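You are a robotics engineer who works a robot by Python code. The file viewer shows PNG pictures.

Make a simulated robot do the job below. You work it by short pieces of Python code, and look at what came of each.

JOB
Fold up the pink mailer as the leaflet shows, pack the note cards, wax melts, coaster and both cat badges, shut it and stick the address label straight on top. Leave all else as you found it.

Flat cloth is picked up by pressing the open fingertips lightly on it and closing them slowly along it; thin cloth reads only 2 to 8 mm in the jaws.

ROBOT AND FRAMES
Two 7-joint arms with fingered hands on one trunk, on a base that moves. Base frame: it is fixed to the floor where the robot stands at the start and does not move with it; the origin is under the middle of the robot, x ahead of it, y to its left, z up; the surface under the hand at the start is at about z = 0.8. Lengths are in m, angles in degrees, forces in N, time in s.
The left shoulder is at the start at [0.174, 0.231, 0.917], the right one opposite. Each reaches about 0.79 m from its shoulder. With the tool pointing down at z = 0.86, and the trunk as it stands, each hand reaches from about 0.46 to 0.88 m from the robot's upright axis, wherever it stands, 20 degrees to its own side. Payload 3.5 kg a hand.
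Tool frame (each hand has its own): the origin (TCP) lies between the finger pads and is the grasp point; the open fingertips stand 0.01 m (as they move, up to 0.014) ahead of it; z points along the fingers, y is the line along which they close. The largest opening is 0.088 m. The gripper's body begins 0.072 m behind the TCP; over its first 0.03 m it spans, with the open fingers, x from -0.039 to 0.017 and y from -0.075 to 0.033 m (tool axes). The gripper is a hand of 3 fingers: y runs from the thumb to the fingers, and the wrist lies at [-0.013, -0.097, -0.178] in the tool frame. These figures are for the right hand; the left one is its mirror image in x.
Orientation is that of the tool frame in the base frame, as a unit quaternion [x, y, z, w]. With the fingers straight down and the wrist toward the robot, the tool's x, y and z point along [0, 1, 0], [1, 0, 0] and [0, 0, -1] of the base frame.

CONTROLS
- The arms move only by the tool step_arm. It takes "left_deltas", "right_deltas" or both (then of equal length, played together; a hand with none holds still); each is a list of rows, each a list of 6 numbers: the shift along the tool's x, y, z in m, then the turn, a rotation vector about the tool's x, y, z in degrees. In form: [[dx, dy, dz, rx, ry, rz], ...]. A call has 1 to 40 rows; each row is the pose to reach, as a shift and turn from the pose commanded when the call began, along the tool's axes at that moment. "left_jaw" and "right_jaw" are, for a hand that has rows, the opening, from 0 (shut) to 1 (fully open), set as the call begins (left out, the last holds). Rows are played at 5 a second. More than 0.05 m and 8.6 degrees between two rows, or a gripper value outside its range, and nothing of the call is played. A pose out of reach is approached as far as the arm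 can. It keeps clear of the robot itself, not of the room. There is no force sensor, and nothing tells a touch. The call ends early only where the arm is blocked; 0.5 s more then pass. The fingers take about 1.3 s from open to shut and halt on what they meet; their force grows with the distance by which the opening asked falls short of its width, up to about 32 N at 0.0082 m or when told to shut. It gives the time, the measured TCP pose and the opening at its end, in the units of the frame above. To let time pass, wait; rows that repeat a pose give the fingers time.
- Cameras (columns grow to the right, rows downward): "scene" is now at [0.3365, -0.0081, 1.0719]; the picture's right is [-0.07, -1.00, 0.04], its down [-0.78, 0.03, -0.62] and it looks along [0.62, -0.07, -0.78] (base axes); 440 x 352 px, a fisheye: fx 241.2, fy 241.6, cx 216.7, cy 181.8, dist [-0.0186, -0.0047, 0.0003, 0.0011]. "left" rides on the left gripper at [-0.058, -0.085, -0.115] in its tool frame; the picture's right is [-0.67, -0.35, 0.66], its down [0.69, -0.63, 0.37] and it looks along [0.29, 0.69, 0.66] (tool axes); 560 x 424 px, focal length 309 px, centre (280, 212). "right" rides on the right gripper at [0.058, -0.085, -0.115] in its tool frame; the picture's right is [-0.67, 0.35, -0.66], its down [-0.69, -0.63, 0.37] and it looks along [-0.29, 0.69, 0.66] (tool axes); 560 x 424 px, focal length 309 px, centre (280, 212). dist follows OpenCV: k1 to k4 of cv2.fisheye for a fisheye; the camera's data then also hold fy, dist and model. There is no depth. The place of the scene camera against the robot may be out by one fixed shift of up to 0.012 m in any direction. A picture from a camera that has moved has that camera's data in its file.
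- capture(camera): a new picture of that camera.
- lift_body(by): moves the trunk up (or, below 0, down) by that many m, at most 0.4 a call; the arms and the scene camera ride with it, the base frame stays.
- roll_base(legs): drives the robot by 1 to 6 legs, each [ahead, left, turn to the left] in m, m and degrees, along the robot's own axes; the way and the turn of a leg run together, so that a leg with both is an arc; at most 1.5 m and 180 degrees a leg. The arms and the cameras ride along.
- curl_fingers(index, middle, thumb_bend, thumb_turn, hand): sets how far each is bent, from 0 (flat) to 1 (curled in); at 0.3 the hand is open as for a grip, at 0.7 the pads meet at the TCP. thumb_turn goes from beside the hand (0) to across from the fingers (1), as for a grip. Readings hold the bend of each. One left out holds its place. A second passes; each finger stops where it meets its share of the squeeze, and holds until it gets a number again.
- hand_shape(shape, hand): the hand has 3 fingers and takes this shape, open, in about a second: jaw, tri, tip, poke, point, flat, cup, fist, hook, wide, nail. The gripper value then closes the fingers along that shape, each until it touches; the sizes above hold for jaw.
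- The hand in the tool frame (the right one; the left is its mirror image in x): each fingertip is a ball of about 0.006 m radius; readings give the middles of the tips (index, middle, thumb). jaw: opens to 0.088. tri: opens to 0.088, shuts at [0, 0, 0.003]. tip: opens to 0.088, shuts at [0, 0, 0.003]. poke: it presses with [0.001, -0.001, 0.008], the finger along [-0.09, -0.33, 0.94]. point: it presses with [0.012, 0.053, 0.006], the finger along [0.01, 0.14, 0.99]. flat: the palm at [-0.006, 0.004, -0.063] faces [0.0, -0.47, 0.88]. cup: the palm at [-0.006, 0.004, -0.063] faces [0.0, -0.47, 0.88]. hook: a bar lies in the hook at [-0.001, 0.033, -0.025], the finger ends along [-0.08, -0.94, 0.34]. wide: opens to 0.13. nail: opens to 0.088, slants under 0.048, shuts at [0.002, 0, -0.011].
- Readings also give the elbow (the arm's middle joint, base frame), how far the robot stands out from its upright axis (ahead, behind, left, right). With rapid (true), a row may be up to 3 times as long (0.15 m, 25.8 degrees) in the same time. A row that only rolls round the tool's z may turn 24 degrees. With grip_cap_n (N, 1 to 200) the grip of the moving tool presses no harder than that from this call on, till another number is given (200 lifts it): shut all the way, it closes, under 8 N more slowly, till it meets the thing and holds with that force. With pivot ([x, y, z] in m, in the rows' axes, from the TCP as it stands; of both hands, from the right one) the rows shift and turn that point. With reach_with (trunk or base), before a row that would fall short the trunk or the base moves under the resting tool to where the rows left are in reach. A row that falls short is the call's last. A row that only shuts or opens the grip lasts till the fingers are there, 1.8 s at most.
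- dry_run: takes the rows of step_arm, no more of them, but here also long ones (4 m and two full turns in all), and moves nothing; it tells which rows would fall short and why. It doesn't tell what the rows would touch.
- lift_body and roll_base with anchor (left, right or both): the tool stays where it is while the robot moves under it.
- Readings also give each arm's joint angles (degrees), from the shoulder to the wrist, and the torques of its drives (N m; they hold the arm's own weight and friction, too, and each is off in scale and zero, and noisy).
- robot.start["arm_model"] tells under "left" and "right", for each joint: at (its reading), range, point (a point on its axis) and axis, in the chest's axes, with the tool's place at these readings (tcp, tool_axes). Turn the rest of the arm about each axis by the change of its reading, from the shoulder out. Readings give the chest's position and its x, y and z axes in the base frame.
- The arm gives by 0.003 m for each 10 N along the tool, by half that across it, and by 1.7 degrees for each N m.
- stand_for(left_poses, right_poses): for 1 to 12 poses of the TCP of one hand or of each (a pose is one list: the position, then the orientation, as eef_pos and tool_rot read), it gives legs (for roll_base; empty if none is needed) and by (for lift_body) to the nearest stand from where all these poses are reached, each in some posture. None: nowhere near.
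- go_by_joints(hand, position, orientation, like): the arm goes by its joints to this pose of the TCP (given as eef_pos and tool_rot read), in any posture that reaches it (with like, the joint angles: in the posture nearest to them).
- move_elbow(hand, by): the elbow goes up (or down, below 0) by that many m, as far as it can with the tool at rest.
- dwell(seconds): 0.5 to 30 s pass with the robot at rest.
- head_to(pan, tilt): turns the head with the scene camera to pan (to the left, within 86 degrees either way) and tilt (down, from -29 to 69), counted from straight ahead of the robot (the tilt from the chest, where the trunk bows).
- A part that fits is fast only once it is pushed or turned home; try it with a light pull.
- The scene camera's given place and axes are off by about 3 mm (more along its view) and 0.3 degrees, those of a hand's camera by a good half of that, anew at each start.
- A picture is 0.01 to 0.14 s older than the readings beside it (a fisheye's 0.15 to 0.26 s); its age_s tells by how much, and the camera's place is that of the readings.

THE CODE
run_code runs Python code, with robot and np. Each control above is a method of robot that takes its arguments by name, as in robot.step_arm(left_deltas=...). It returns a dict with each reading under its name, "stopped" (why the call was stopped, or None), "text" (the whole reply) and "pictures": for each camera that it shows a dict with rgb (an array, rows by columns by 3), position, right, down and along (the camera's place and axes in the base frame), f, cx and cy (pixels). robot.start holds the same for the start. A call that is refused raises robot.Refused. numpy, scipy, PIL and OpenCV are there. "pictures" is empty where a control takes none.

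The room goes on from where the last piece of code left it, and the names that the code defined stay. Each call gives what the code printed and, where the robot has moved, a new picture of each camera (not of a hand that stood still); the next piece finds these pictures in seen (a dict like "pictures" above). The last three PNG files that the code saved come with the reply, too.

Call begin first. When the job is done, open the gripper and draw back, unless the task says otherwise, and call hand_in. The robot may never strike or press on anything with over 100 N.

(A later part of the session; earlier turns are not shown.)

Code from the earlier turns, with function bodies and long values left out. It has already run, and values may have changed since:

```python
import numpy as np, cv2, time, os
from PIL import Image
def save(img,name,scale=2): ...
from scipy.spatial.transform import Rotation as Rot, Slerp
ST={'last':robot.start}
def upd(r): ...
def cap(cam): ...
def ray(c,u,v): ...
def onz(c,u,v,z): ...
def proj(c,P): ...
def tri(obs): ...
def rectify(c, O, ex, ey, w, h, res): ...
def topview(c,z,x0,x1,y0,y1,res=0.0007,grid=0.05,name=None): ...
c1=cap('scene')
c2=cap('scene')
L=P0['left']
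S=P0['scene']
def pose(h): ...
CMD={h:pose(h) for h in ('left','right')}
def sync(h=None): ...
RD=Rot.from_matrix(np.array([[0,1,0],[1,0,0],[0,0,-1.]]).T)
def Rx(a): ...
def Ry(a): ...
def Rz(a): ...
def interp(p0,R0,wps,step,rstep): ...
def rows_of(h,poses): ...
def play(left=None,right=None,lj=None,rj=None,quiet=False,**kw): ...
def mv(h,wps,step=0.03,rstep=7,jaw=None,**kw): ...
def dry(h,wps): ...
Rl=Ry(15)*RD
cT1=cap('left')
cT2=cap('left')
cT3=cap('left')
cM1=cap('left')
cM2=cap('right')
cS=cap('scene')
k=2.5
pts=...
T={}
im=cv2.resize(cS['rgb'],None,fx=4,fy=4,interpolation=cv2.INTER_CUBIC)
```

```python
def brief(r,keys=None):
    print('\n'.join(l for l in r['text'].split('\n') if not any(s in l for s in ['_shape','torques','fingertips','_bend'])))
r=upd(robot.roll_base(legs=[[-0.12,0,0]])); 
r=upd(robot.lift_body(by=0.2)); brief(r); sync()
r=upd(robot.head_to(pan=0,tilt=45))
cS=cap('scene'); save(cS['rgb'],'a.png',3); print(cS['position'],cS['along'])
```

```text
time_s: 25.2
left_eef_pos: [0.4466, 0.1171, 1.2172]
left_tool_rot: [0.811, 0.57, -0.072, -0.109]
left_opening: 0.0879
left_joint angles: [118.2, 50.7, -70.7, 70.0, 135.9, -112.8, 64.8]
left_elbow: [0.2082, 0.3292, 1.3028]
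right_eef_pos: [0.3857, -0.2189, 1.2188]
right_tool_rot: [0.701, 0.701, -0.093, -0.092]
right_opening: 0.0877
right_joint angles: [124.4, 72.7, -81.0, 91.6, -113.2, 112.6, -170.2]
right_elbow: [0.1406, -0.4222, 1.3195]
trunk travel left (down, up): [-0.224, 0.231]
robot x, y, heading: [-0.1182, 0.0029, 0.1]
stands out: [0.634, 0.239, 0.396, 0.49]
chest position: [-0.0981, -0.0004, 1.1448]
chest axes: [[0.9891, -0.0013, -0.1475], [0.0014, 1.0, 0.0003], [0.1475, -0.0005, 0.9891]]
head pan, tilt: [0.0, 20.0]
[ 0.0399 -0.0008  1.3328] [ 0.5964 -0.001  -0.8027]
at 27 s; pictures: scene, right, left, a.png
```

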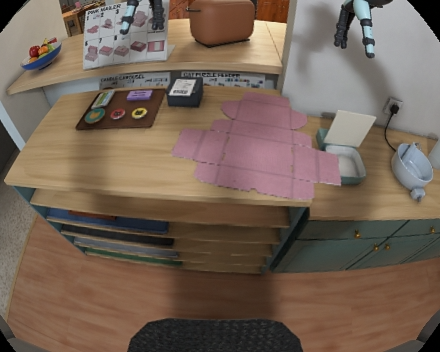

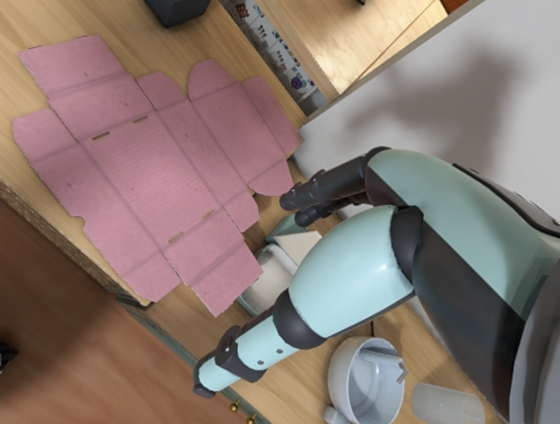

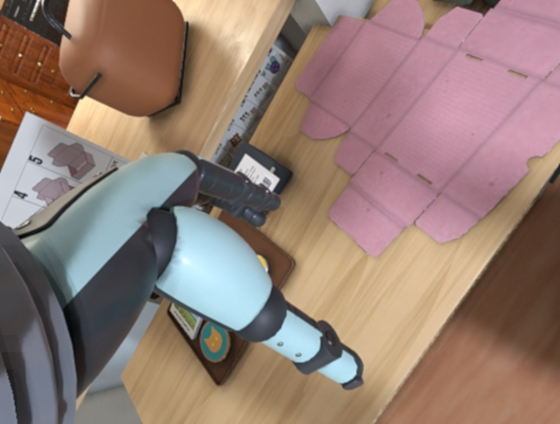

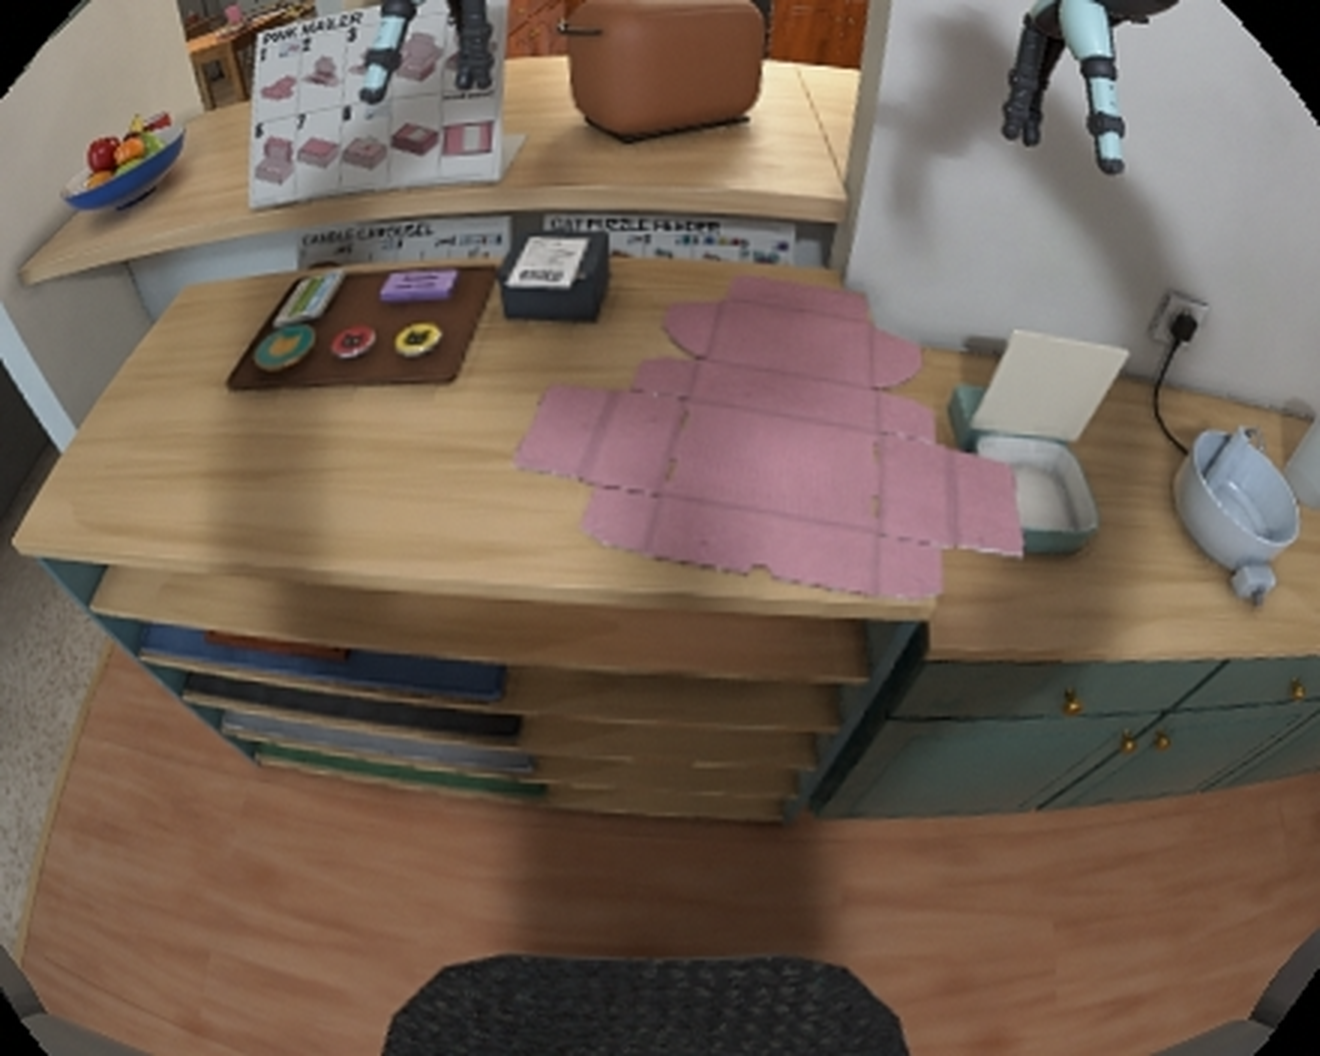

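```python
AM=robot.start['arm_model']
def rotm(ax,t):
    x,y,z=ax; c,s=np.cos(t),np.sin(t); C=1-c
    return np.array([[c+x*x*C,x*y*C-z*s,x*z*C+y*s],[y*x*C+z*s,c+y*y*C,y*z*C-x*s],[z*x*C-y*s,z*y*C+x*s,c+z*z*C]])
for h in AM:
    m=AM[h]; m['A']=np.array(m['axis'])/np.linalg.norm(m['axis'],axis=1)[:,None]; m['P']=np.array(m['point']); m['q0']=np.array(m['at']); m['lo'],m['hi']=np.array(m['range']).T
    m['R0']=Rot.from_matrix(np.array(m['tool_axes']).T).as_matrix()
def chest():
    l=ST['last']; return np.array(l['chest position']),Rot.from_matrix(np.array(l['chest axes']).T).as_matrix()
def fk(h,q,ch=None):
    m=AM[h]; cp,cR=ch or chest(); R=cR.copy(); t=cp.copy(); Ps=[];As=[]
    for i in range(7):
        Ps.append(R@m['P'][i]+t); As.append(R@m['A'][i])
        Ri=rotm(m['A'][i],np.radians(q[i]-m['q0'][i]))
        t=t+R@(m['P'][i]-Ri@m['P'][i]); R=R@Ri
    return R@np.array(m['tcp'])+t, R@m['R0'], np.array(Ps), np.array(As)
for h in AM:
    p,R,Ps,_=fk(h,ST['last'][h+'_joint angles']); print(h,p,pose(h)[0],np.degrees((Rot.from_matrix(R)*pose(h)[1].inv()).magnitude())); print(Ps)
for sh in ['poke','point','flat','cup','fist','hook','wide','nail','tip','tri','jaw']:
    r=upd(robot.hand_shape(shape=sh,hand='right')); print(sh,r['right_bend'],r['right_fingertips'],r['right_opening'])
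```

```text
left [0.4382 0.1177 1.2218] [0.4446 0.1173 1.2176] 0.3630192561983214
[[-0.0646  0.1731  1.1405]
 [-0.0433  0.2317  1.166 ]
 [ 0.0292  0.2688  1.205 ]
 [ 0.2082  0.3291  1.3032]
 [ 0.2807  0.2835  1.3465]
 [ 0.3956  0.1443  1.4184]
 [ 0.4156  0.1376  1.3676]]
right [ 0.3777 -0.2188  1.2235] [ 0.384  -0.2199  1.2211] 0.303941008547133
[[-0.0651 -0.1729  1.1403]
 [-0.0447 -0.2312  1.1675]
 [ 0.0039 -0.294   1.2106]
 [ 0.1355 -0.42    1.3204]
 [ 0.2082 -0.3729  1.3618]
 [ 0.3284 -0.2316  1.4198]
 [ 0.3494 -0.2316  1.3691]]
poke [0.7, 0.92, 1.0, 0.93] [[0.0008, 0.0027, 0.0031], [-0.0068, -0.0036, -0.038], [0.0086, 0.0019, -0.032]] 0.0001
point [0.26, 0.98, 0.98, 0.6] [[0.0104, 0.0532, 0.001], [-0.0082, -0.0057, -0.0466], [0.016, 0.0278, -0.0228]] 0.0001
flat [0.04, 0.07, 0.34, 0.12] [[0.0087, 0.0759, -0.015], [-0.0082, 0.0817, -0.0092], [0.035, 0.0475, -0.0391]] 0.0001
cup [0.0, 0.0, 0.32, 0.16] [[0.0164, 0.0808, -0.0207], [-0.008, 0.0904, -0.019], [0.0443, 0.0362, -0.0297]] 0.0601
fist [0.97, 0.96, 0.89, 0.63] [[0.0056, -0.0045, -0.044], [-0.0082, -0.0072, -0.0426], [0.018, 0.0192, -0.0168]] 0.0
hook [0.56, 0.49, 0.77, 0.12] [[0.0076, 0.0304, -0.0117], [-0.0093, 0.0336, -0.0056], [0.0408, 0.0403, -0.0356]] 0.04
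wide [0.15, 0.17, 0.02, 0.79] [[0.0053, 0.0687, -0.0118], [-0.0083, 0.0693, -0.0098], [0.0062, -0.0663, -0.009]] 0.1086
nail [0.3, 0.9, 0.35, 0.99] [[-0.0001, 0.0501, 0.001], [-0.0067, -0.0019, -0.0362], [0.0008, -0.0502, 0.0005]] 0.077
tip [0.31, 0.93, 0.3, 0.97] [[-0.0001, 0.0501, 0.001], [-0.0077, -0.0034, -0.0392], [0.0002, -0.05, 0.0005]] 0.0819
tri [0.3, 0.34, 0.3, 0.97] [[0.0078, 0.0495, 0.0027], [-0.0077, 0.0447, 0.0033], [0.0002, -0.05, 0.0005]] 0.0843
jaw [0.3, 0.3, 0.3, 0.97] [[0.005, 0.0494, 0.0023], [-0.0088, 0.0502, 0.0035], [0.0002, -0.05, 0.0005]] 0.0881
at 39 s; pictures: scene
```

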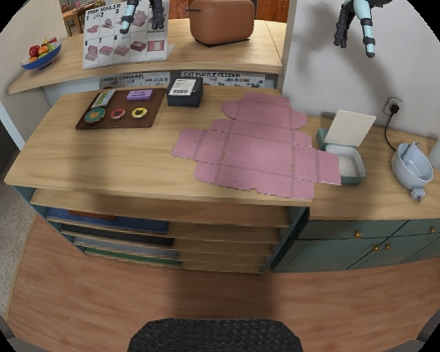

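```python
cR=cap('right'); cL=cap('left')
save(cR['rgb'],'a.png',2.5)
print('feeder lid TL',tri([(cS,1014/3,331/3),(c2,690/3,448/3),(S,1238/3,302/3)]))
print('feeder lid TR',tri([(cS,1128/3,351/3),(c2,843/3,451/3),(cM2,1143/2.5,931/2.5)]))
print('feeder lid BL',tri([(cS,972/3,428/3),(c2,615/3,622/3),(S,1128/3,467/3)]))
print('feeder body',tri([(cS,957/3,388/3),(c2,568/3,558/3),(S,1083/3,396/3)]))
print('table corner',tri([(cS,935/3,601/3),(c2,722/3,965/3),(S,1172/3,830/3)]))
print('table corner L',tri([(cS,14/3,541/3),(c1,126/3,821/3)]))
print('sideboard knob',tri([(cS,1072/3,705/3),(c2,872/3,950/3)]))
print('socket',tri([(cS,1185/3,323/3),(c2,829/3,412/3)]))
topview(cL,0.803,0.33,0.95,-0.45,0.6,res=0.0008,name='b.png');
topview(cR,0.803,0.33,0.95,-0.65,0.25,res=0.0008,name='c.png');
```

```text
feeder lid TL (array([ 0.6095, -0.3782,  0.9372]), [array([-0.3, -0. ]), array([ 1.2, -0.9]), array([-0.7,  0.7])])
feeder lid TR (array([ 0.6017, -0.5329,  0.9345]), [array([-0.4,  0.5]), array([ 0., -0.]), array([2.3, 0.4])])
feeder lid BL (array([ 0.6271, -0.3866,  0.7766]), [array([-0.2,  0. ]), array([ 0.7, -0.6]), array([-0.4,  0.4])])
feeder body (array([ 0.7136, -0.3971,  0.7686]), [array([-0. , -0.7]), array([0.2, 0.4]), array([-0. ,  0.6])])
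table corner (array([ 0.3695, -0.2609,  0.8046]), [array([ 0.1, -0.2]), array([ 0.1, -0.7]), array([-0.4,  1.1])])
table corner L (array([0.4444, 0.8302, 0.8012]), [array([-0. , -0.1]), array([0. , 0.1])])
sideboard knob (array([ 0.3286, -0.5054,  0.621 ]), [array([-0.3,  0.3]), array([ 0.3, -0.5])])
socket (array([ 0.8138, -0.8217,  0.8604]), [array([-0. , -0.2]), array([0.1, 0.2])])
at 39 s; pictures: a.png, b.png, c.png
```

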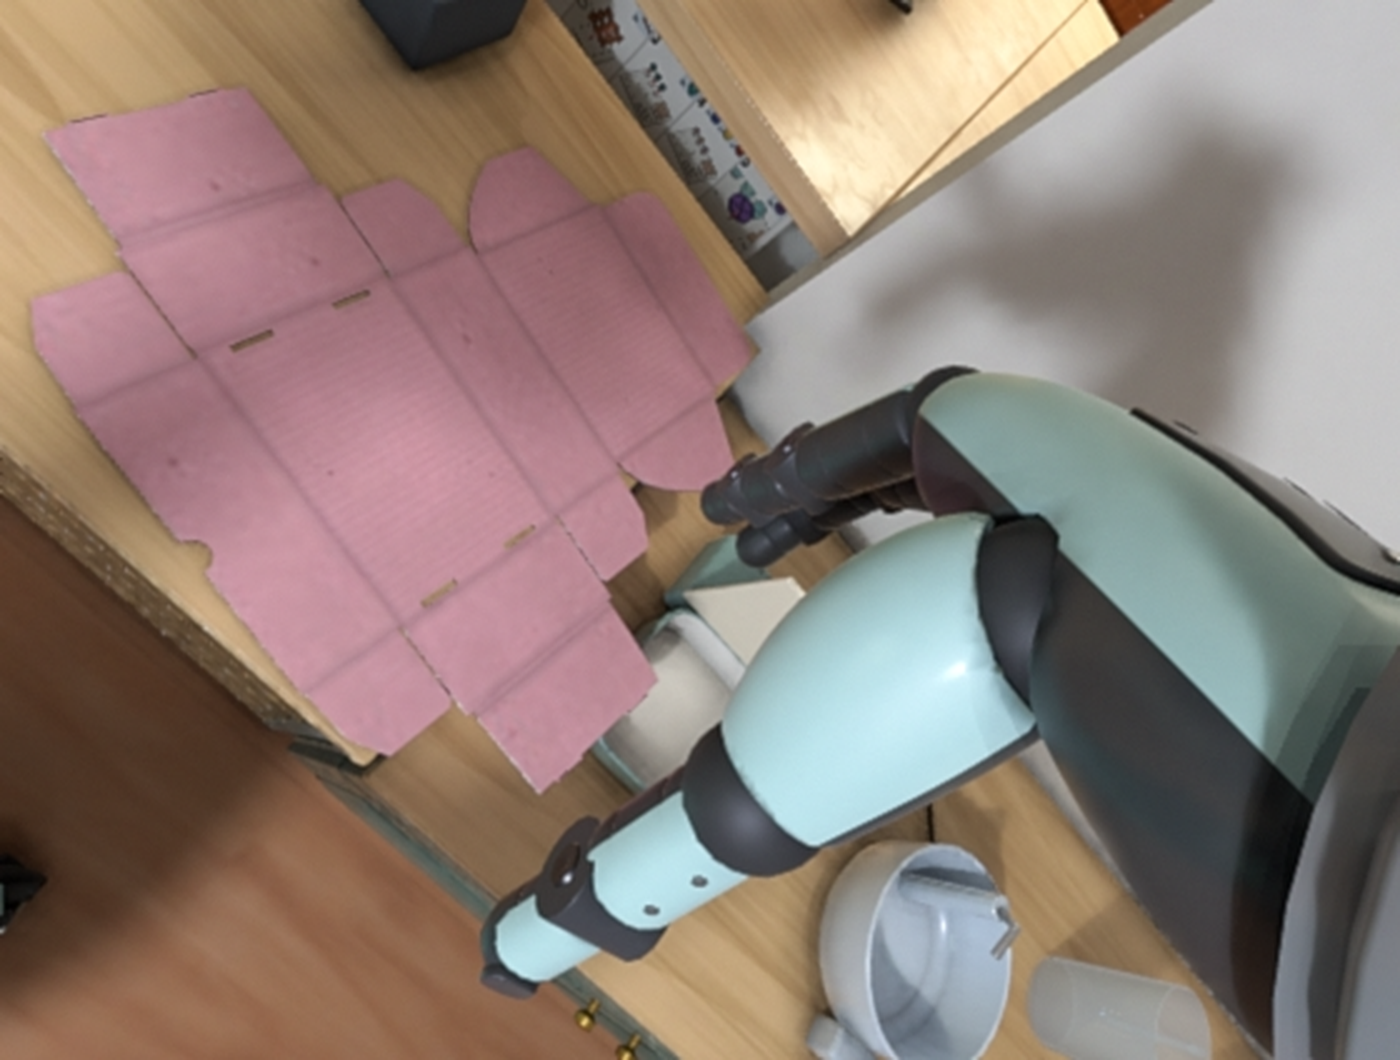

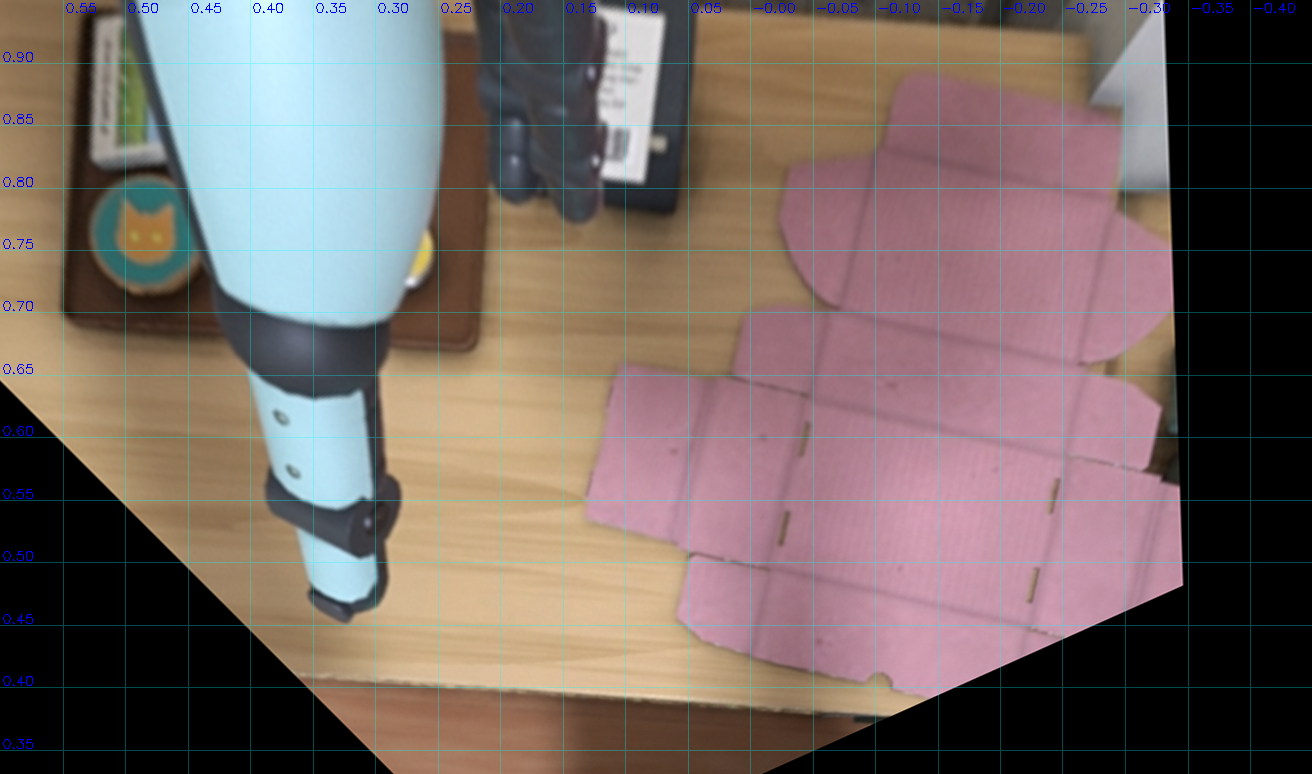

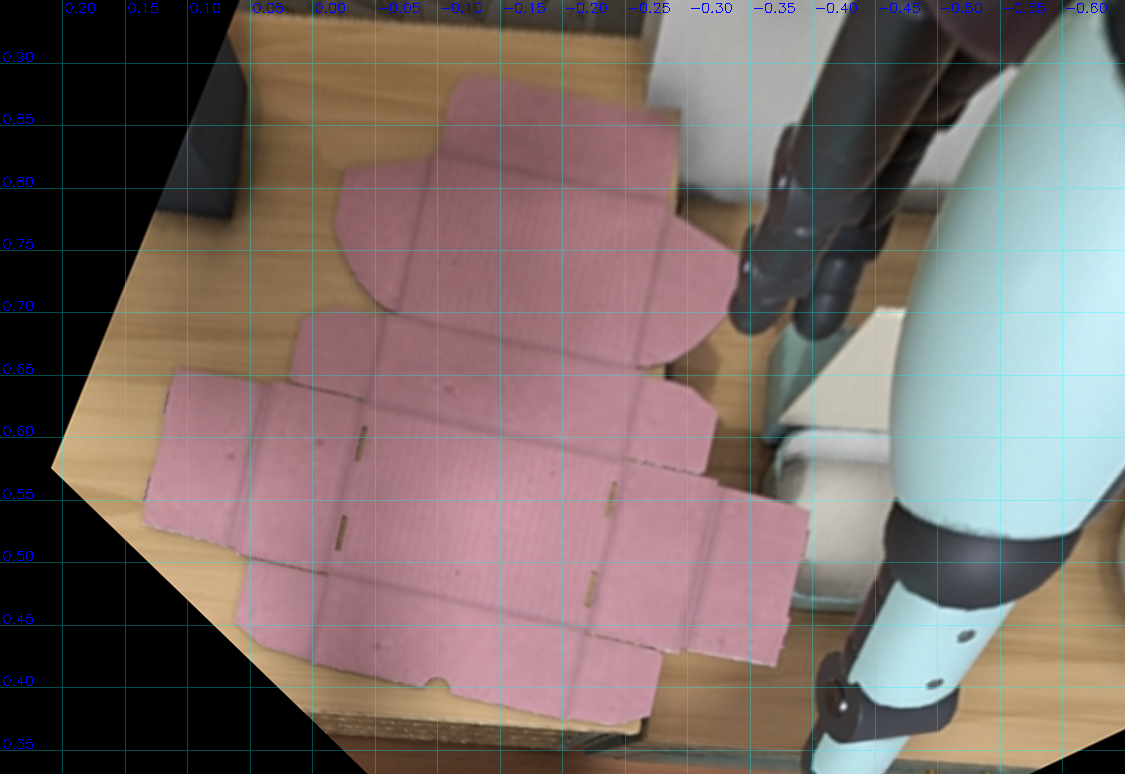

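```python
r=upd(robot.lift_body(by=-0.1)); brief(r); sync()
r=upd(robot.head_to(pan=0,tilt=28))
Rr=Rz(80)*RD
print(dry('right',([0.36,0.0,0.95],Rr)))
print(dry('left',([0.45,0.33,1.1],RD)))
```

```text
time_s: 41.1
left_eef_pos: [0.4408, 0.1176, 1.1199]
left_tool_rot: [0.812, 0.569, -0.069, -0.106]
left_opening: 0.0879
left_joint angles: [130.1, 58.6, -72.4, 81.3, 140.5, -114.6, 72.7]
left_elbow: [0.2327, 0.3518, 1.2034]
right_eef_pos: [0.3803, -0.2204, 1.1226]
right_tool_rot: [0.701, 0.701, -0.091, -0.092]
right_opening: 0.0881
right_joint angles: [135.8, 79.2, -78.9, 99.6, -114.7, 119.5, -169.0]
right_elbow: [0.1589, -0.4382, 1.205]
trunk travel left (down, up): [-0.124, 0.331]
robot x, y, heading: [-0.1182, 0.0029, 0.1]
stands out: [0.629, 0.239, 0.419, 0.504]
chest position: [-0.0574, -0.0013, 1.0381]
chest axes: [[0.9583, -0.0012, -0.2859], [0.0014, 1.0, 0.0004], [0.2859, -0.0008, 0.9583]]
head pan, tilt: [0.0, 45.0]
right hand would fall short: row 1 (row 1: joint 7 at its end (1 is at the shoulder); short by 0.146 m and 43.0 degrees; another posture of the arm reaches the last pose; with reach_with the robot looks for a place from which the rows are in reach)
right fingertips at the last pose, as now bent (base frame): [[0.366, 0.051, 0.945], [0.38, 0.049, 0.944], [0.354, -0.048, 0.947]]
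every row is in reach
left fingertips at the last pose, as now bent (base frame): [[0.501, 0.325, 1.095], [0.502, 0.339, 1.094], [0.402, 0.33, 1.097]]
at 42 s; pictures: scene, right, left
```

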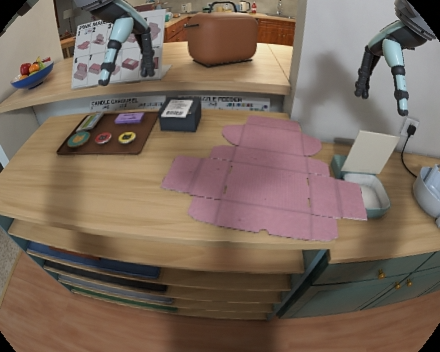

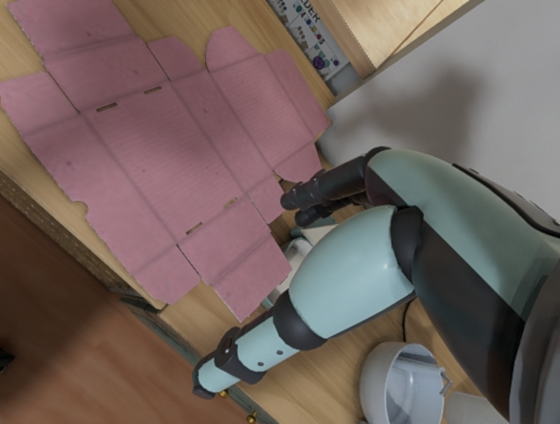

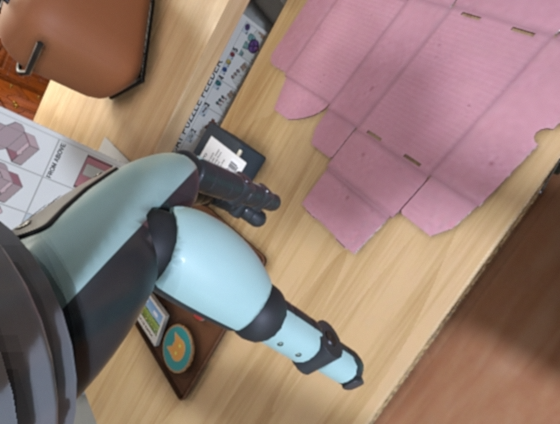

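```python
def ik(h,p,R,q,ch=None,it=60,center=0.0):
    m=AM[h]; q=np.array(q,float); Rm=R.as_matrix(); mid=(m['lo']+m['hi'])/2; hw=(m['hi']-m['lo'])/2
    for k in range(it):
        pp,RR,Ps,As=fk(h,q,ch)
        e=np.r_[p-pp,0.2*Rot.from_matrix(Rm@RR.T).as_rotvec()]
        if np.linalg.norm(e)<2e-4 and (center==0 or k>it*0.6): break
        J=np.vstack([np.cross(As,pp-Ps).T,0.2*As.T])
        x=(q-mid)/hw; w=1/(1+ 30*np.abs(x)**8)
        Jw=J*w; Ji=(Jw.T)@np.linalg.inv(Jw@J.T+1e-5*np.eye(6))
        dq=Ji@e
        if center and k<=it*0.6:
            g=-center*(x**5+0.1*x)
            dq+=g-Ji@(J@g)
        n=np.abs(dq).max()
        if n>0.3: dq*=0.3/n
        q=np.clip(q+np.degrees(dq),m['lo']+1,m['hi']-1)
    pp,RR,Ps,As=fk(h,q,ch)
    err=np.linalg.norm(np.r_[p-pp,0.2*Rot.from_matrix(Rm@RR.T).as_rotvec()])
    return q,err,Ps
def margin(h,q):
    m=AM[h]; return min((q-m['lo']).min(),(m['hi']-q).min())
def sols(h,p,R,ch=None,n=24,seed=0):
    rng=np.random.default_rng(seed); m=AM[h]; out=[]
    for i in range(n):
        q=m['lo']+(m['hi']-m['lo'])*rng.uniform(.15,.85,7)
        q,e,Ps=ik(h,np.array(p,float),R,q,ch,center=0.3)
        if e<1e-3 and not any(np.abs(q-o[0]).max()<25 for o in out): out.append((q,margin(h,q),Ps[3]))
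    out.sort(key=lambda o:-o[1]); return out
def show_sols(h,p,R,ch=None):
    for q,mg,el in sols(h,p,R,ch): print(h,np.round(q),'margin %.0f'%mg,'elbow',np.round(el,2))
def follow(h,wps,q,ch=None,pr=True):
    ps=interp(np.array(wps[0][0],float),wps[0][1],wps[1:],0.03,8) ; ps=[(np.array(wps[0][0],float),wps[0][1])]+ps
    mg=999; me=0; Q=[]; zmin=9
    for p,R in ps:
        q,e,Ps=ik(h,p,R,q,ch,it=15,center=0.05); mg=min(mg,margin(h,q)); me=max(me,e); Q.append(q); zmin=min(zmin,Ps[3][2])
    Q=np.array(Q)
    if pr: print(h,'start',np.round(Q[0]),'end',np.round(Q[-1]),'margin %.0f err %.4f minJ6 %.0f elbowz %.2f'%(mg,me,np.abs(Q[:,5]).min(),zmin))
    return Q,mg,me
t=time.time()
for yaw in [0,45,90]:
    print('yaw',yaw)
    show_sols('right',[0.45,-0.08,0.82],Rz(yaw)*RD)
    show_sols('left',[0.45,0.08,0.82],Rz(-yaw)*RD)
print(time.time()-t)
```

```text
yaw 0
right [ 95.  52. -77. 111.  78. -94. 114.] margin 33 elbow [ 0.27 -0.37  1.03]
right [ 125.   49. -115.  111. -138.   64.  -94.] margin 26 elbow [ 0.27 -0.32  1.16]
right [  52.   -2.   -8.  109.   41. -136.   69.] margin 21 elbow [ 0.17 -0.18  0.79]
right [ 51.  -9.  -3. 109. 114. 133. 141.] margin 14 elbow [ 0.16 -0.15  0.79]
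right [  65.   32.  -36.  110.  161.  127. -168.] margin 3 elbow [ 0.24 -0.33  0.87]
left [ 95.  52. -77. 111.  78. -94. 114.] margin 33 elbow [0.27 0.37 1.03]
left [ 125.   49. -115.  111. -138.   64.  -93.] margin 26 elbow [0.27 0.32 1.16]
left [  52.   -3.   -8.  109.   41. -136.   69.] margin 20 elbow [0.17 0.18 0.79]
left [ 51.  -9.  -3. 109. 114. 133. 141.] margin 14 elbow [0.16 0.15 0.79]
left [  64.   32.  -36.  110.  161.  127. -168.] margin 3 elbow [0.24 0.33 0.87]
yaw 45
right [ 65.  43. -36. 105.  84. -91.  41.] margin 39 elbow [ 0.23 -0.38  0.9 ]
right [ 99.  61. -86. 106.  86. -49.  45.] margin 38 elbow [ 0.25 -0.4   1.07]
right [ 123.   57. -118.  106. -108.   26. -145.] margin 27 elbow [ 0.26 -0.36  1.15]
right [  62.   39.  -31.  105. -154.   96.  162.] margin 10 elbow [ 0.23 -0.36  0.88]
left [ 65.  43. -35. 105.  84. -91.  41.] margin 39 elbow [0.23 0.38 0.9 ]
left [ 99.  61. -85. 107.  86. -50.  45.] margin 37 elbow [0.25 0.4  1.06]
left [ 123.   57. -118.  106. -109.   26. -145.] margin 27 elbow [0.26 0.36 1.15]
left [  62.   39.  -31.  105. -155.   96.  162.] margin 9 elbow [0.23 0.37 0.88]
yaw 90
right [100.  56. -87.  87. -70.  58. 112.] margin 57 elbow [ 0.27 -0.38  1.06]
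right [  70.   39.  -33.   86.  117. -100.  -11.] margin 47 elbow [ 0.25 -0.35  0.91]
right [ 133.   41. -143.   86. -152.  -44.  -89.] margin 4 elbow [ 0.27 -0.28  1.18]
right [128. -20. 133.  86.  70. 120.   9.] margin 3 elbow [ 0.23 -0.03  1.07]
right [ 128.  -20.  133.   86.  -27. -120.  -89.] margin 3 elbow [ 0.23 -0.03  1.07]
left [100.  56. -87.  87. -70.  58. 112.] margin 57 elbow [0.27 0.38 1.06]
left [  69.   39.  -33.   86.  116. -100.  -11.] margin 48 elbow [0.25 0.35 0.91]
left [ 133.   41. -143.   86. -152.  -43.  -89.] margin 4 elbow [0.27 0.28 1.18]
left [128. -20. 133.  86.  70. 120.   9.] margin 3 elbow [0.23 0.03 1.07]
left [ 128.  -20.  133.   86.  -27. -120.  -89.] margin 3 elbow [0.23 0.03 1.07]
6.99234938621521
at 42 s; pictures: none, as the robot has not moved
```

```python
def goj(h,p,R,like=None):
    a=dict(hand=h,position=list(map(float,p)),orientation=list(map(float,R.as_quat())))
    if like is not None: a['like']=list(map(float,like))
    r=upd(robot.go_by_joints(**a)); sync(h)
    print(h,r[h+'_eef_pos'],r[h+'_joint angles'],r['stopped']); return r
mv('left',([0.45,0.33,1.1],RD))
Rr=Rz(45)*RD
q,e,_=ik('right',np.array([0.40,-0.15,1.05]),Rr,[90,55,-60,100,85,-80,45],center=0.1); print(q,e)
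goj('right',[0.40,-0.15,1.05],Rr,q)
Rr=Rz(90)*RD
mv('right',([0.38,0.04,0.95],Rr))
print(ST['last']['right_joint angles'])
r=upd(robot.head_to(pan=-5,tilt=15))
cH=cap('scene'); save(cH['rgb'],'a.png',3)
```

```text
left at [0.453  0.3302 1.0956] err mm [ 3.   0.2 -4.4] deg 0.7 open 0.0879
[ 98.5353  73.7305 -44.4993 109.4842 126.203  -94.0467  46.3786] 1.1095955656827847e-05
right [0.4005, -0.1498, 1.0496] [101.6, 75.0, -46.4, 109.9, 127.8, -93.6, 46.4] None
right at [0.3796 0.0417 0.9492] err mm [-0.4  1.7 -0.8] deg 0.2 open 0.0881
[96.3, 39.8, -49.7, 97.4, 122.9, -88.9, 13.3]
at 53 s; pictures: scene, right, left, a.png
```

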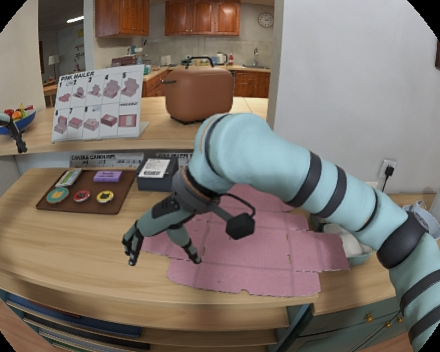

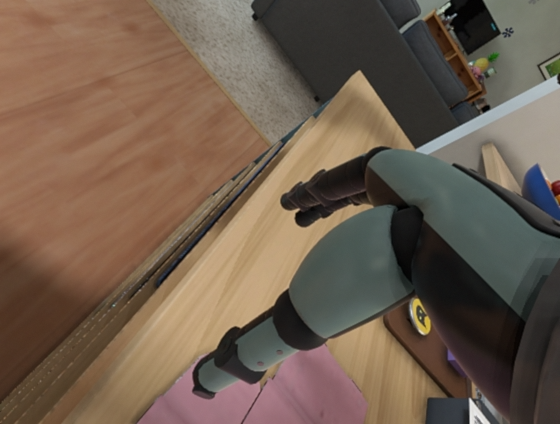

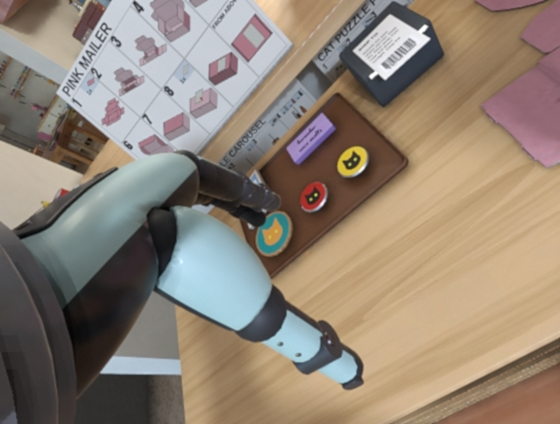

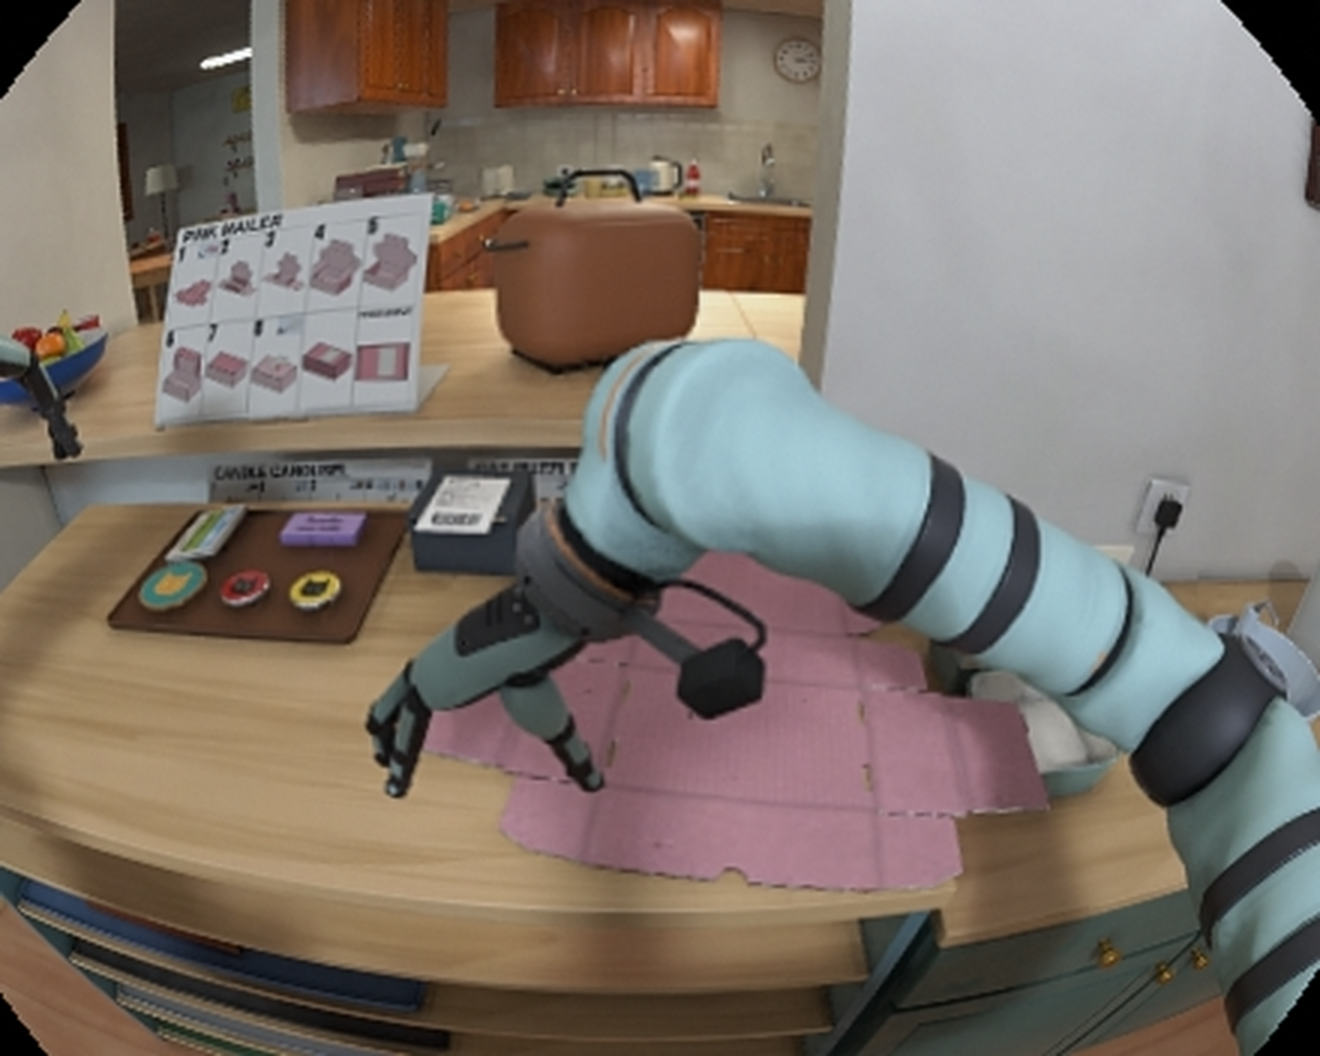

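```python
print(cH['position'])
Rr=Ry(35)*Rz(90)*RD
tg=([0.27,0.03,1.0],Rr)
print(dry('right',tg))
mv('right',tg)
upd(robot.head_to(pan=0,tilt=25))
def handview(c,h='right',x=0.0,res=0.0006):
    p,R=pose(h); M=R.as_matrix()
    O=p+M@np.array([x,0.11,-0.2])
    img=rectify(c,O,-M[:,1],M[:,2],0.24,0.23,res).copy()
    for y in np.arange(-0.12,0.11,0.02):
        q=int((0.11-y)/res); img[:,q]=(img[:,q]*0.7+np.array([255,255,0])*(0.3)).astype(np.uint8)
        if abs(y)<1e-6: img[:,q]=[255,0,0]
    for z in np.arange(-0.18,0.03,0.02):
        q=int((z+0.2)/res); img[q]=(img[q]*0.7+np.array([255,255,0])*0.3).astype(np.uint8)
        if abs(z)<1e-6: img[q]=[255,0,0]
    for t in ST['last'][h+'_fingertips']:
        P=p+M@np.array(t); d=P-c['position']; s_=((p+M[:,0]*x-c['position'])@M[:,0])/(d@M[:,0]); t2=M.T@(c['position']+d*s_-p)
        cv2.circle(img,(int((0.11-t2[1])/res),int((t2[2]+0.2)/res)),int(0.006/res),(0,255,0),1)
    return img
ims=[];HV=[]
def snap():
    robot.dwell(seconds=0.5); c=cap('scene'); HV.append((c,dict(ST['last']))); ims.append(handview(c)); print(ST['last']['right_bend'],ST['last']['right_fingertips'])
snap()
play(right=[CMD['right']]*2,rj=0); snap()
for sh in ['poke','point','nail']:
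    upd(robot.hand_shape(shape=sh,hand='right')); 
    if sh=='nail': play(right=[CMD['right']]*2,rj=0.3)
    snap()
upd(robot.curl_fingers(index=0.1,middle=0.1,thumb_bend=0.5,thumb_turn=0.1,hand='right')); snap()
Image.fromarray(np.vstack([np.hstack(ims[:3]),np.hstack(ims[3:])])).save('a.png')
```

```text
[ 0.1412 -0.0083  1.2418]
every row is in reach
right fingertips at the last pose, as now bent (base frame): [[0.266, 0.081, 1.002], [0.277, 0.081, 0.993], [0.27, -0.019, 1.0]]
right at [0.2692 0.0304 0.9997] err mm [-0.8  0.4 -0.3] deg 0.5 open 0.0881
[0.3, 0.3, 0.3, 0.97] [[0.005, 0.0494, 0.0023], [-0.0088, 0.0502, 0.0035], [0.0002, -0.05, 0.0005]]
right at [0.2692 0.0305 0.9997] err mm [-0.8  0.5 -0.3] deg 0.5 open 0.0
[0.71, 0.72, 0.7, 1.0] [[0.0072, -0.002, 0.0026], [-0.0093, 0.0004, 0.0015], [-0.0012, -0.0041, 0.0017]]
[0.7, 0.89, 1.0, 0.93] [[0.0018, 0.0031, 0.0034], [-0.008, -0.0032, -0.0349], [0.0094, 0.0013, -0.0323]]
[0.27, 0.96, 0.99, 0.62] [[0.0116, 0.0544, -0.0014], [-0.0081, -0.0071, -0.044], [0.0155, 0.0289, -0.0237]]
right at [0.2692 0.0305 0.9997] err mm [-0.8  0.5 -0.3] deg 0.5 open 0.0272
[0.7, 0.93, 0.5, 1.0] [[0.0018, 0.0189, -0.0113], [-0.0081, -0.0034, -0.0395], [0.0015, -0.0201, -0.0122]]
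[0.32, 0.59, 0.48, 0.79] [[0.0076, 0.0512, -0.0034], [-0.0088, 0.0244, -0.0068], [0.0293, -0.0261, -0.0018]]
at 70 s; pictures: scene, right, a.png
```

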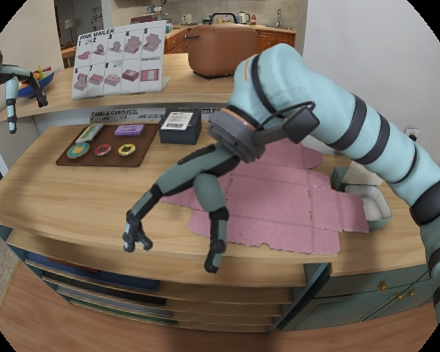

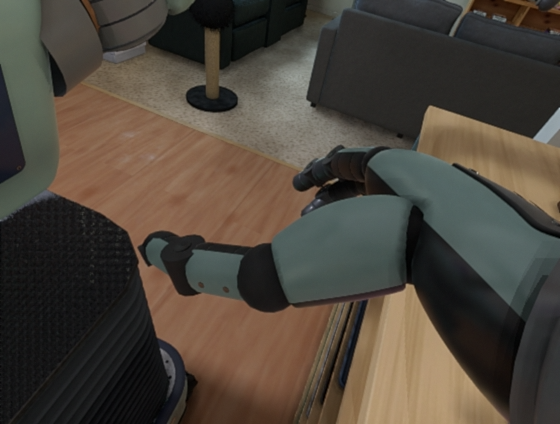

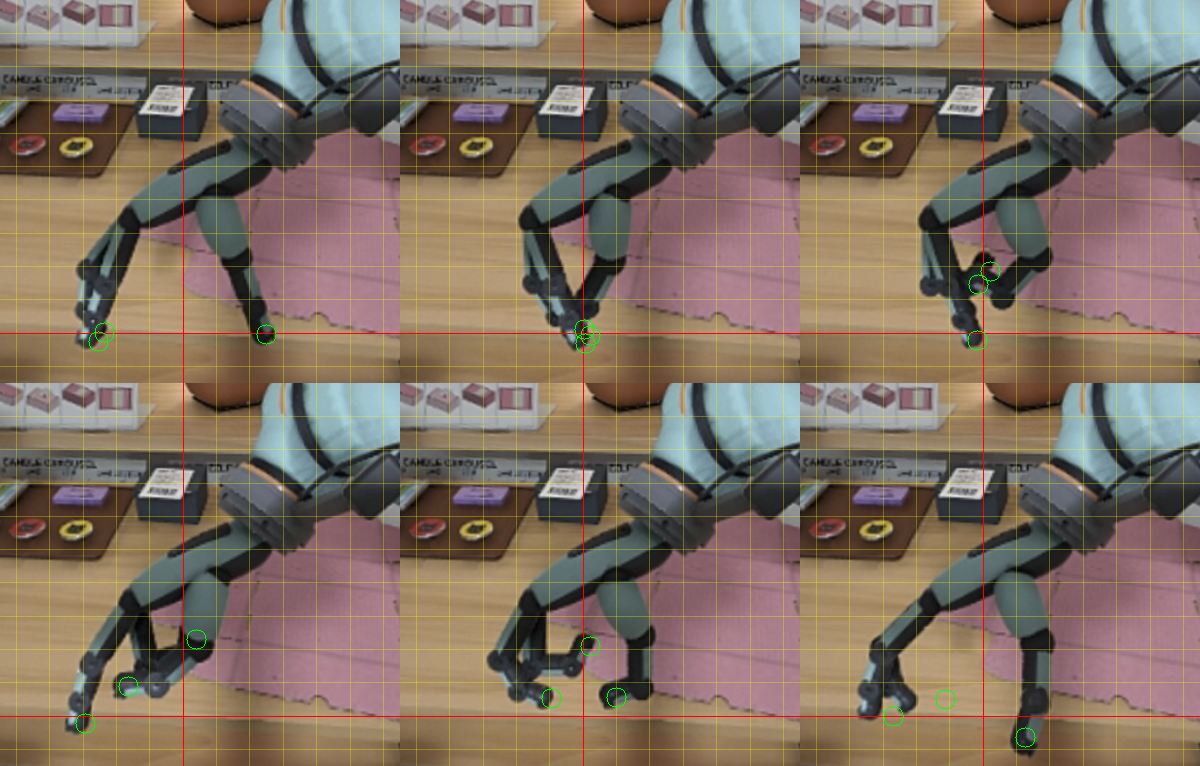

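```python
upd(robot.hand_shape(shape='jaw',hand='right'))
BOX={'o':np.array([0.537,-0.129,0.803]),'yaw':-13.0}
def bp(v,u,z=0.0,B=None):
    B=B or BOX; return B['o']+Rz(B['yaw']).apply([v,u,z])
def bR(R,B=None):
    B=B or BOX; return Rz(B['yaw'])*R
def tob(P,B=None):
    B=B or BOX; return Rz(-B['yaw']).apply(np.array(P)-B['o'])
def tips(h):
    p,R=pose(h); return p+R.apply(np.array(ST['last'][h+'_fingertips']))
def rest(t=0.5): return upd(robot.dwell(seconds=t))
Rr=bR(Rz(30)*RD)
wp=[(bp(0.0,0,0.15),Rr),(bp(0.0,0,0.03),Rr)]
print(dry('right',wp))
mv('right',wp,jaw=1); rest()
for z in [0.022,0.016,0.013,0.011,0.009,0.007,0.005]:
    r=mv('right',(bp(0,0,z),Rr),quiet=True); r=rest()
    print(z,np.round((pose('right')[0]-CMD['right'][0])*1000,1),np.round(tips('right')[:,2],4),r['right_joint torques'],r['right_fingertips'])
```

```text
every row is in reach
right fingertips at the last pose, as now bent (base frame): [[0.584, -0.11, 0.832], [0.588, -0.124, 0.831], [0.489, -0.142, 0.833]]
right at [ 0.5361 -0.1296  0.8327] err mm [-0.9 -0.6 -0.3] deg 0.5 open 0.0879
0.022 [ 0.8 -0.6  0.9] [0.8245 0.8231 0.8243] [11.42, 5.38, 8.76, 0.8, -0.23, 0.12, 0.07] [[0.0054, 0.0489, 0.0016], [-0.0095, 0.0502, 0.003], [-0.0006, -0.0512, 0.0014]]
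0.016 [ 0.6 -1.8 -0. ] [0.8176 0.8162 0.8174] [11.48, 5.58, 8.65, 0.84, -0.18, 0.14, 0.13] [[0.0054, 0.0489, 0.0016], [-0.0095, 0.0502, 0.003], [-0.0006, -0.0512, 0.0014]]
0.013 [ 0.7 -0.8 -0.2] [0.8144 0.813  0.8142] [11.38, 5.67, 8.62, 0.89, -0.19, 0.15, 0.09] [[0.0054, 0.0489, 0.0016], [-0.0095, 0.0502, 0.003], [-0.0006, -0.0512, 0.0014]]
0.011 [ 1.2 -1.6  0.8] [0.8134 0.812  0.8132] [11.63, 5.45, 8.57, 1.09, -0.18, 0.16, 0.11] [[0.0054, 0.0489, 0.0016], [-0.0095, 0.0502, 0.003], [-0.0006, -0.0512, 0.0014]]
0.009 [ 1.3 -0.8  0.9] [0.8115 0.8101 0.8113] [11.62, 5.92, 8.59, 1.23, -0.22, 0.11, 0.1] [[0.0054, 0.0489, 0.0016], [-0.0095, 0.0502, 0.003], [-0.0006, -0.0512, 0.0014]]
0.007 [ 0.6 -1.4  2.8] [0.8115 0.8101 0.8111] [10.75, 5.56, 7.87, 1.0, -0.05, 0.06, 0.16] [[0.0054, 0.0489, 0.0016], [-0.0095, 0.0502, 0.003], [-0.0006, -0.0512, 0.0014]]
0.005 [ 0.2 -0.8  3.8] [0.8108 0.8091 0.8097] [8.94, 3.48, 5.42, 0.88, 0.67, 0.06, 0.07] [[0.0054, 0.0489, 0.0016], [-0.01, 0.0502, 0.0034], [-0.0006, -0.0512, 0.0014]]
at 83 s; pictures: scene, right
```

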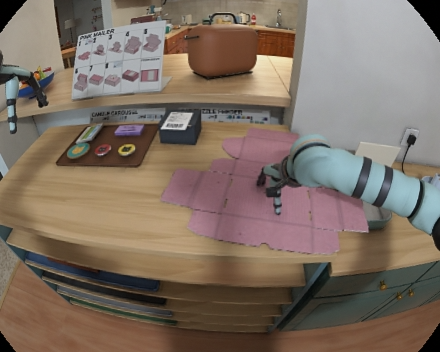

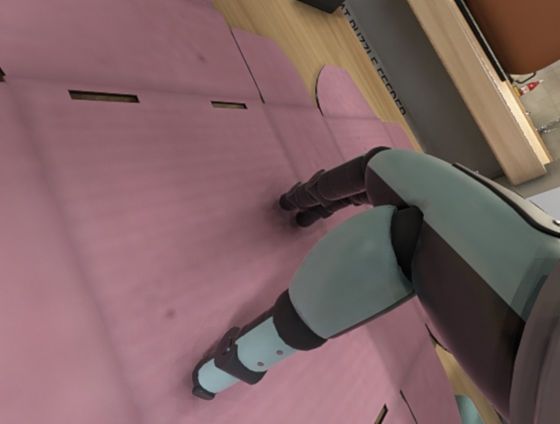

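```python
def Fest(h,t0):
    q=ST['last'][h+'_joint angles']; pp,RR,Ps,As=fk(h,q)
    J=np.cross(As,pp-Ps)
    d=np.array(ST['last'][h+'_joint torques'])-np.array(t0)
    return np.round(-np.linalg.lstsq(J,d,rcond=None)[0],1)
print(Fest('right',[11.62, 5.7, 8.59, 1.0, -0.2, 0.13, 0.1]))
B2={'o':np.array([0.465,-0.05,0.803]),'yaw':-3.9}
R2=bR(Rz(30)*RD,B2)
mv('right',[(bp(0,0,0.006),Rr),(bp(0,0,0.006,B2),R2)],step=0.008,rstep=2)
rest()
c=cap('right')
mv('right',[(bp(0,0,0.04,B2),R2),(bp(-0.03,-0.12,0.2,B2),bR(Rz(10)*Ry(15)*RD,B2))])
BOX.update(B2)
rest(); cR=cap('right')
topview(cR,0.804,0.28,0.86,-0.35,0.25,res=0.0006,name='a.png');
```

```text
[-1.7 -2.6  7.6]
right at [ 0.4671 -0.0505  0.812 ] err mm [ 2.1 -0.5  3. ] deg 1.1 open 0.0877
right at [ 0.4237 -0.1674  1.0046] err mm [-3.2  0.3  1.6] deg 0.4 open 0.088
at 90 s; pictures: scene, right, a.png
```

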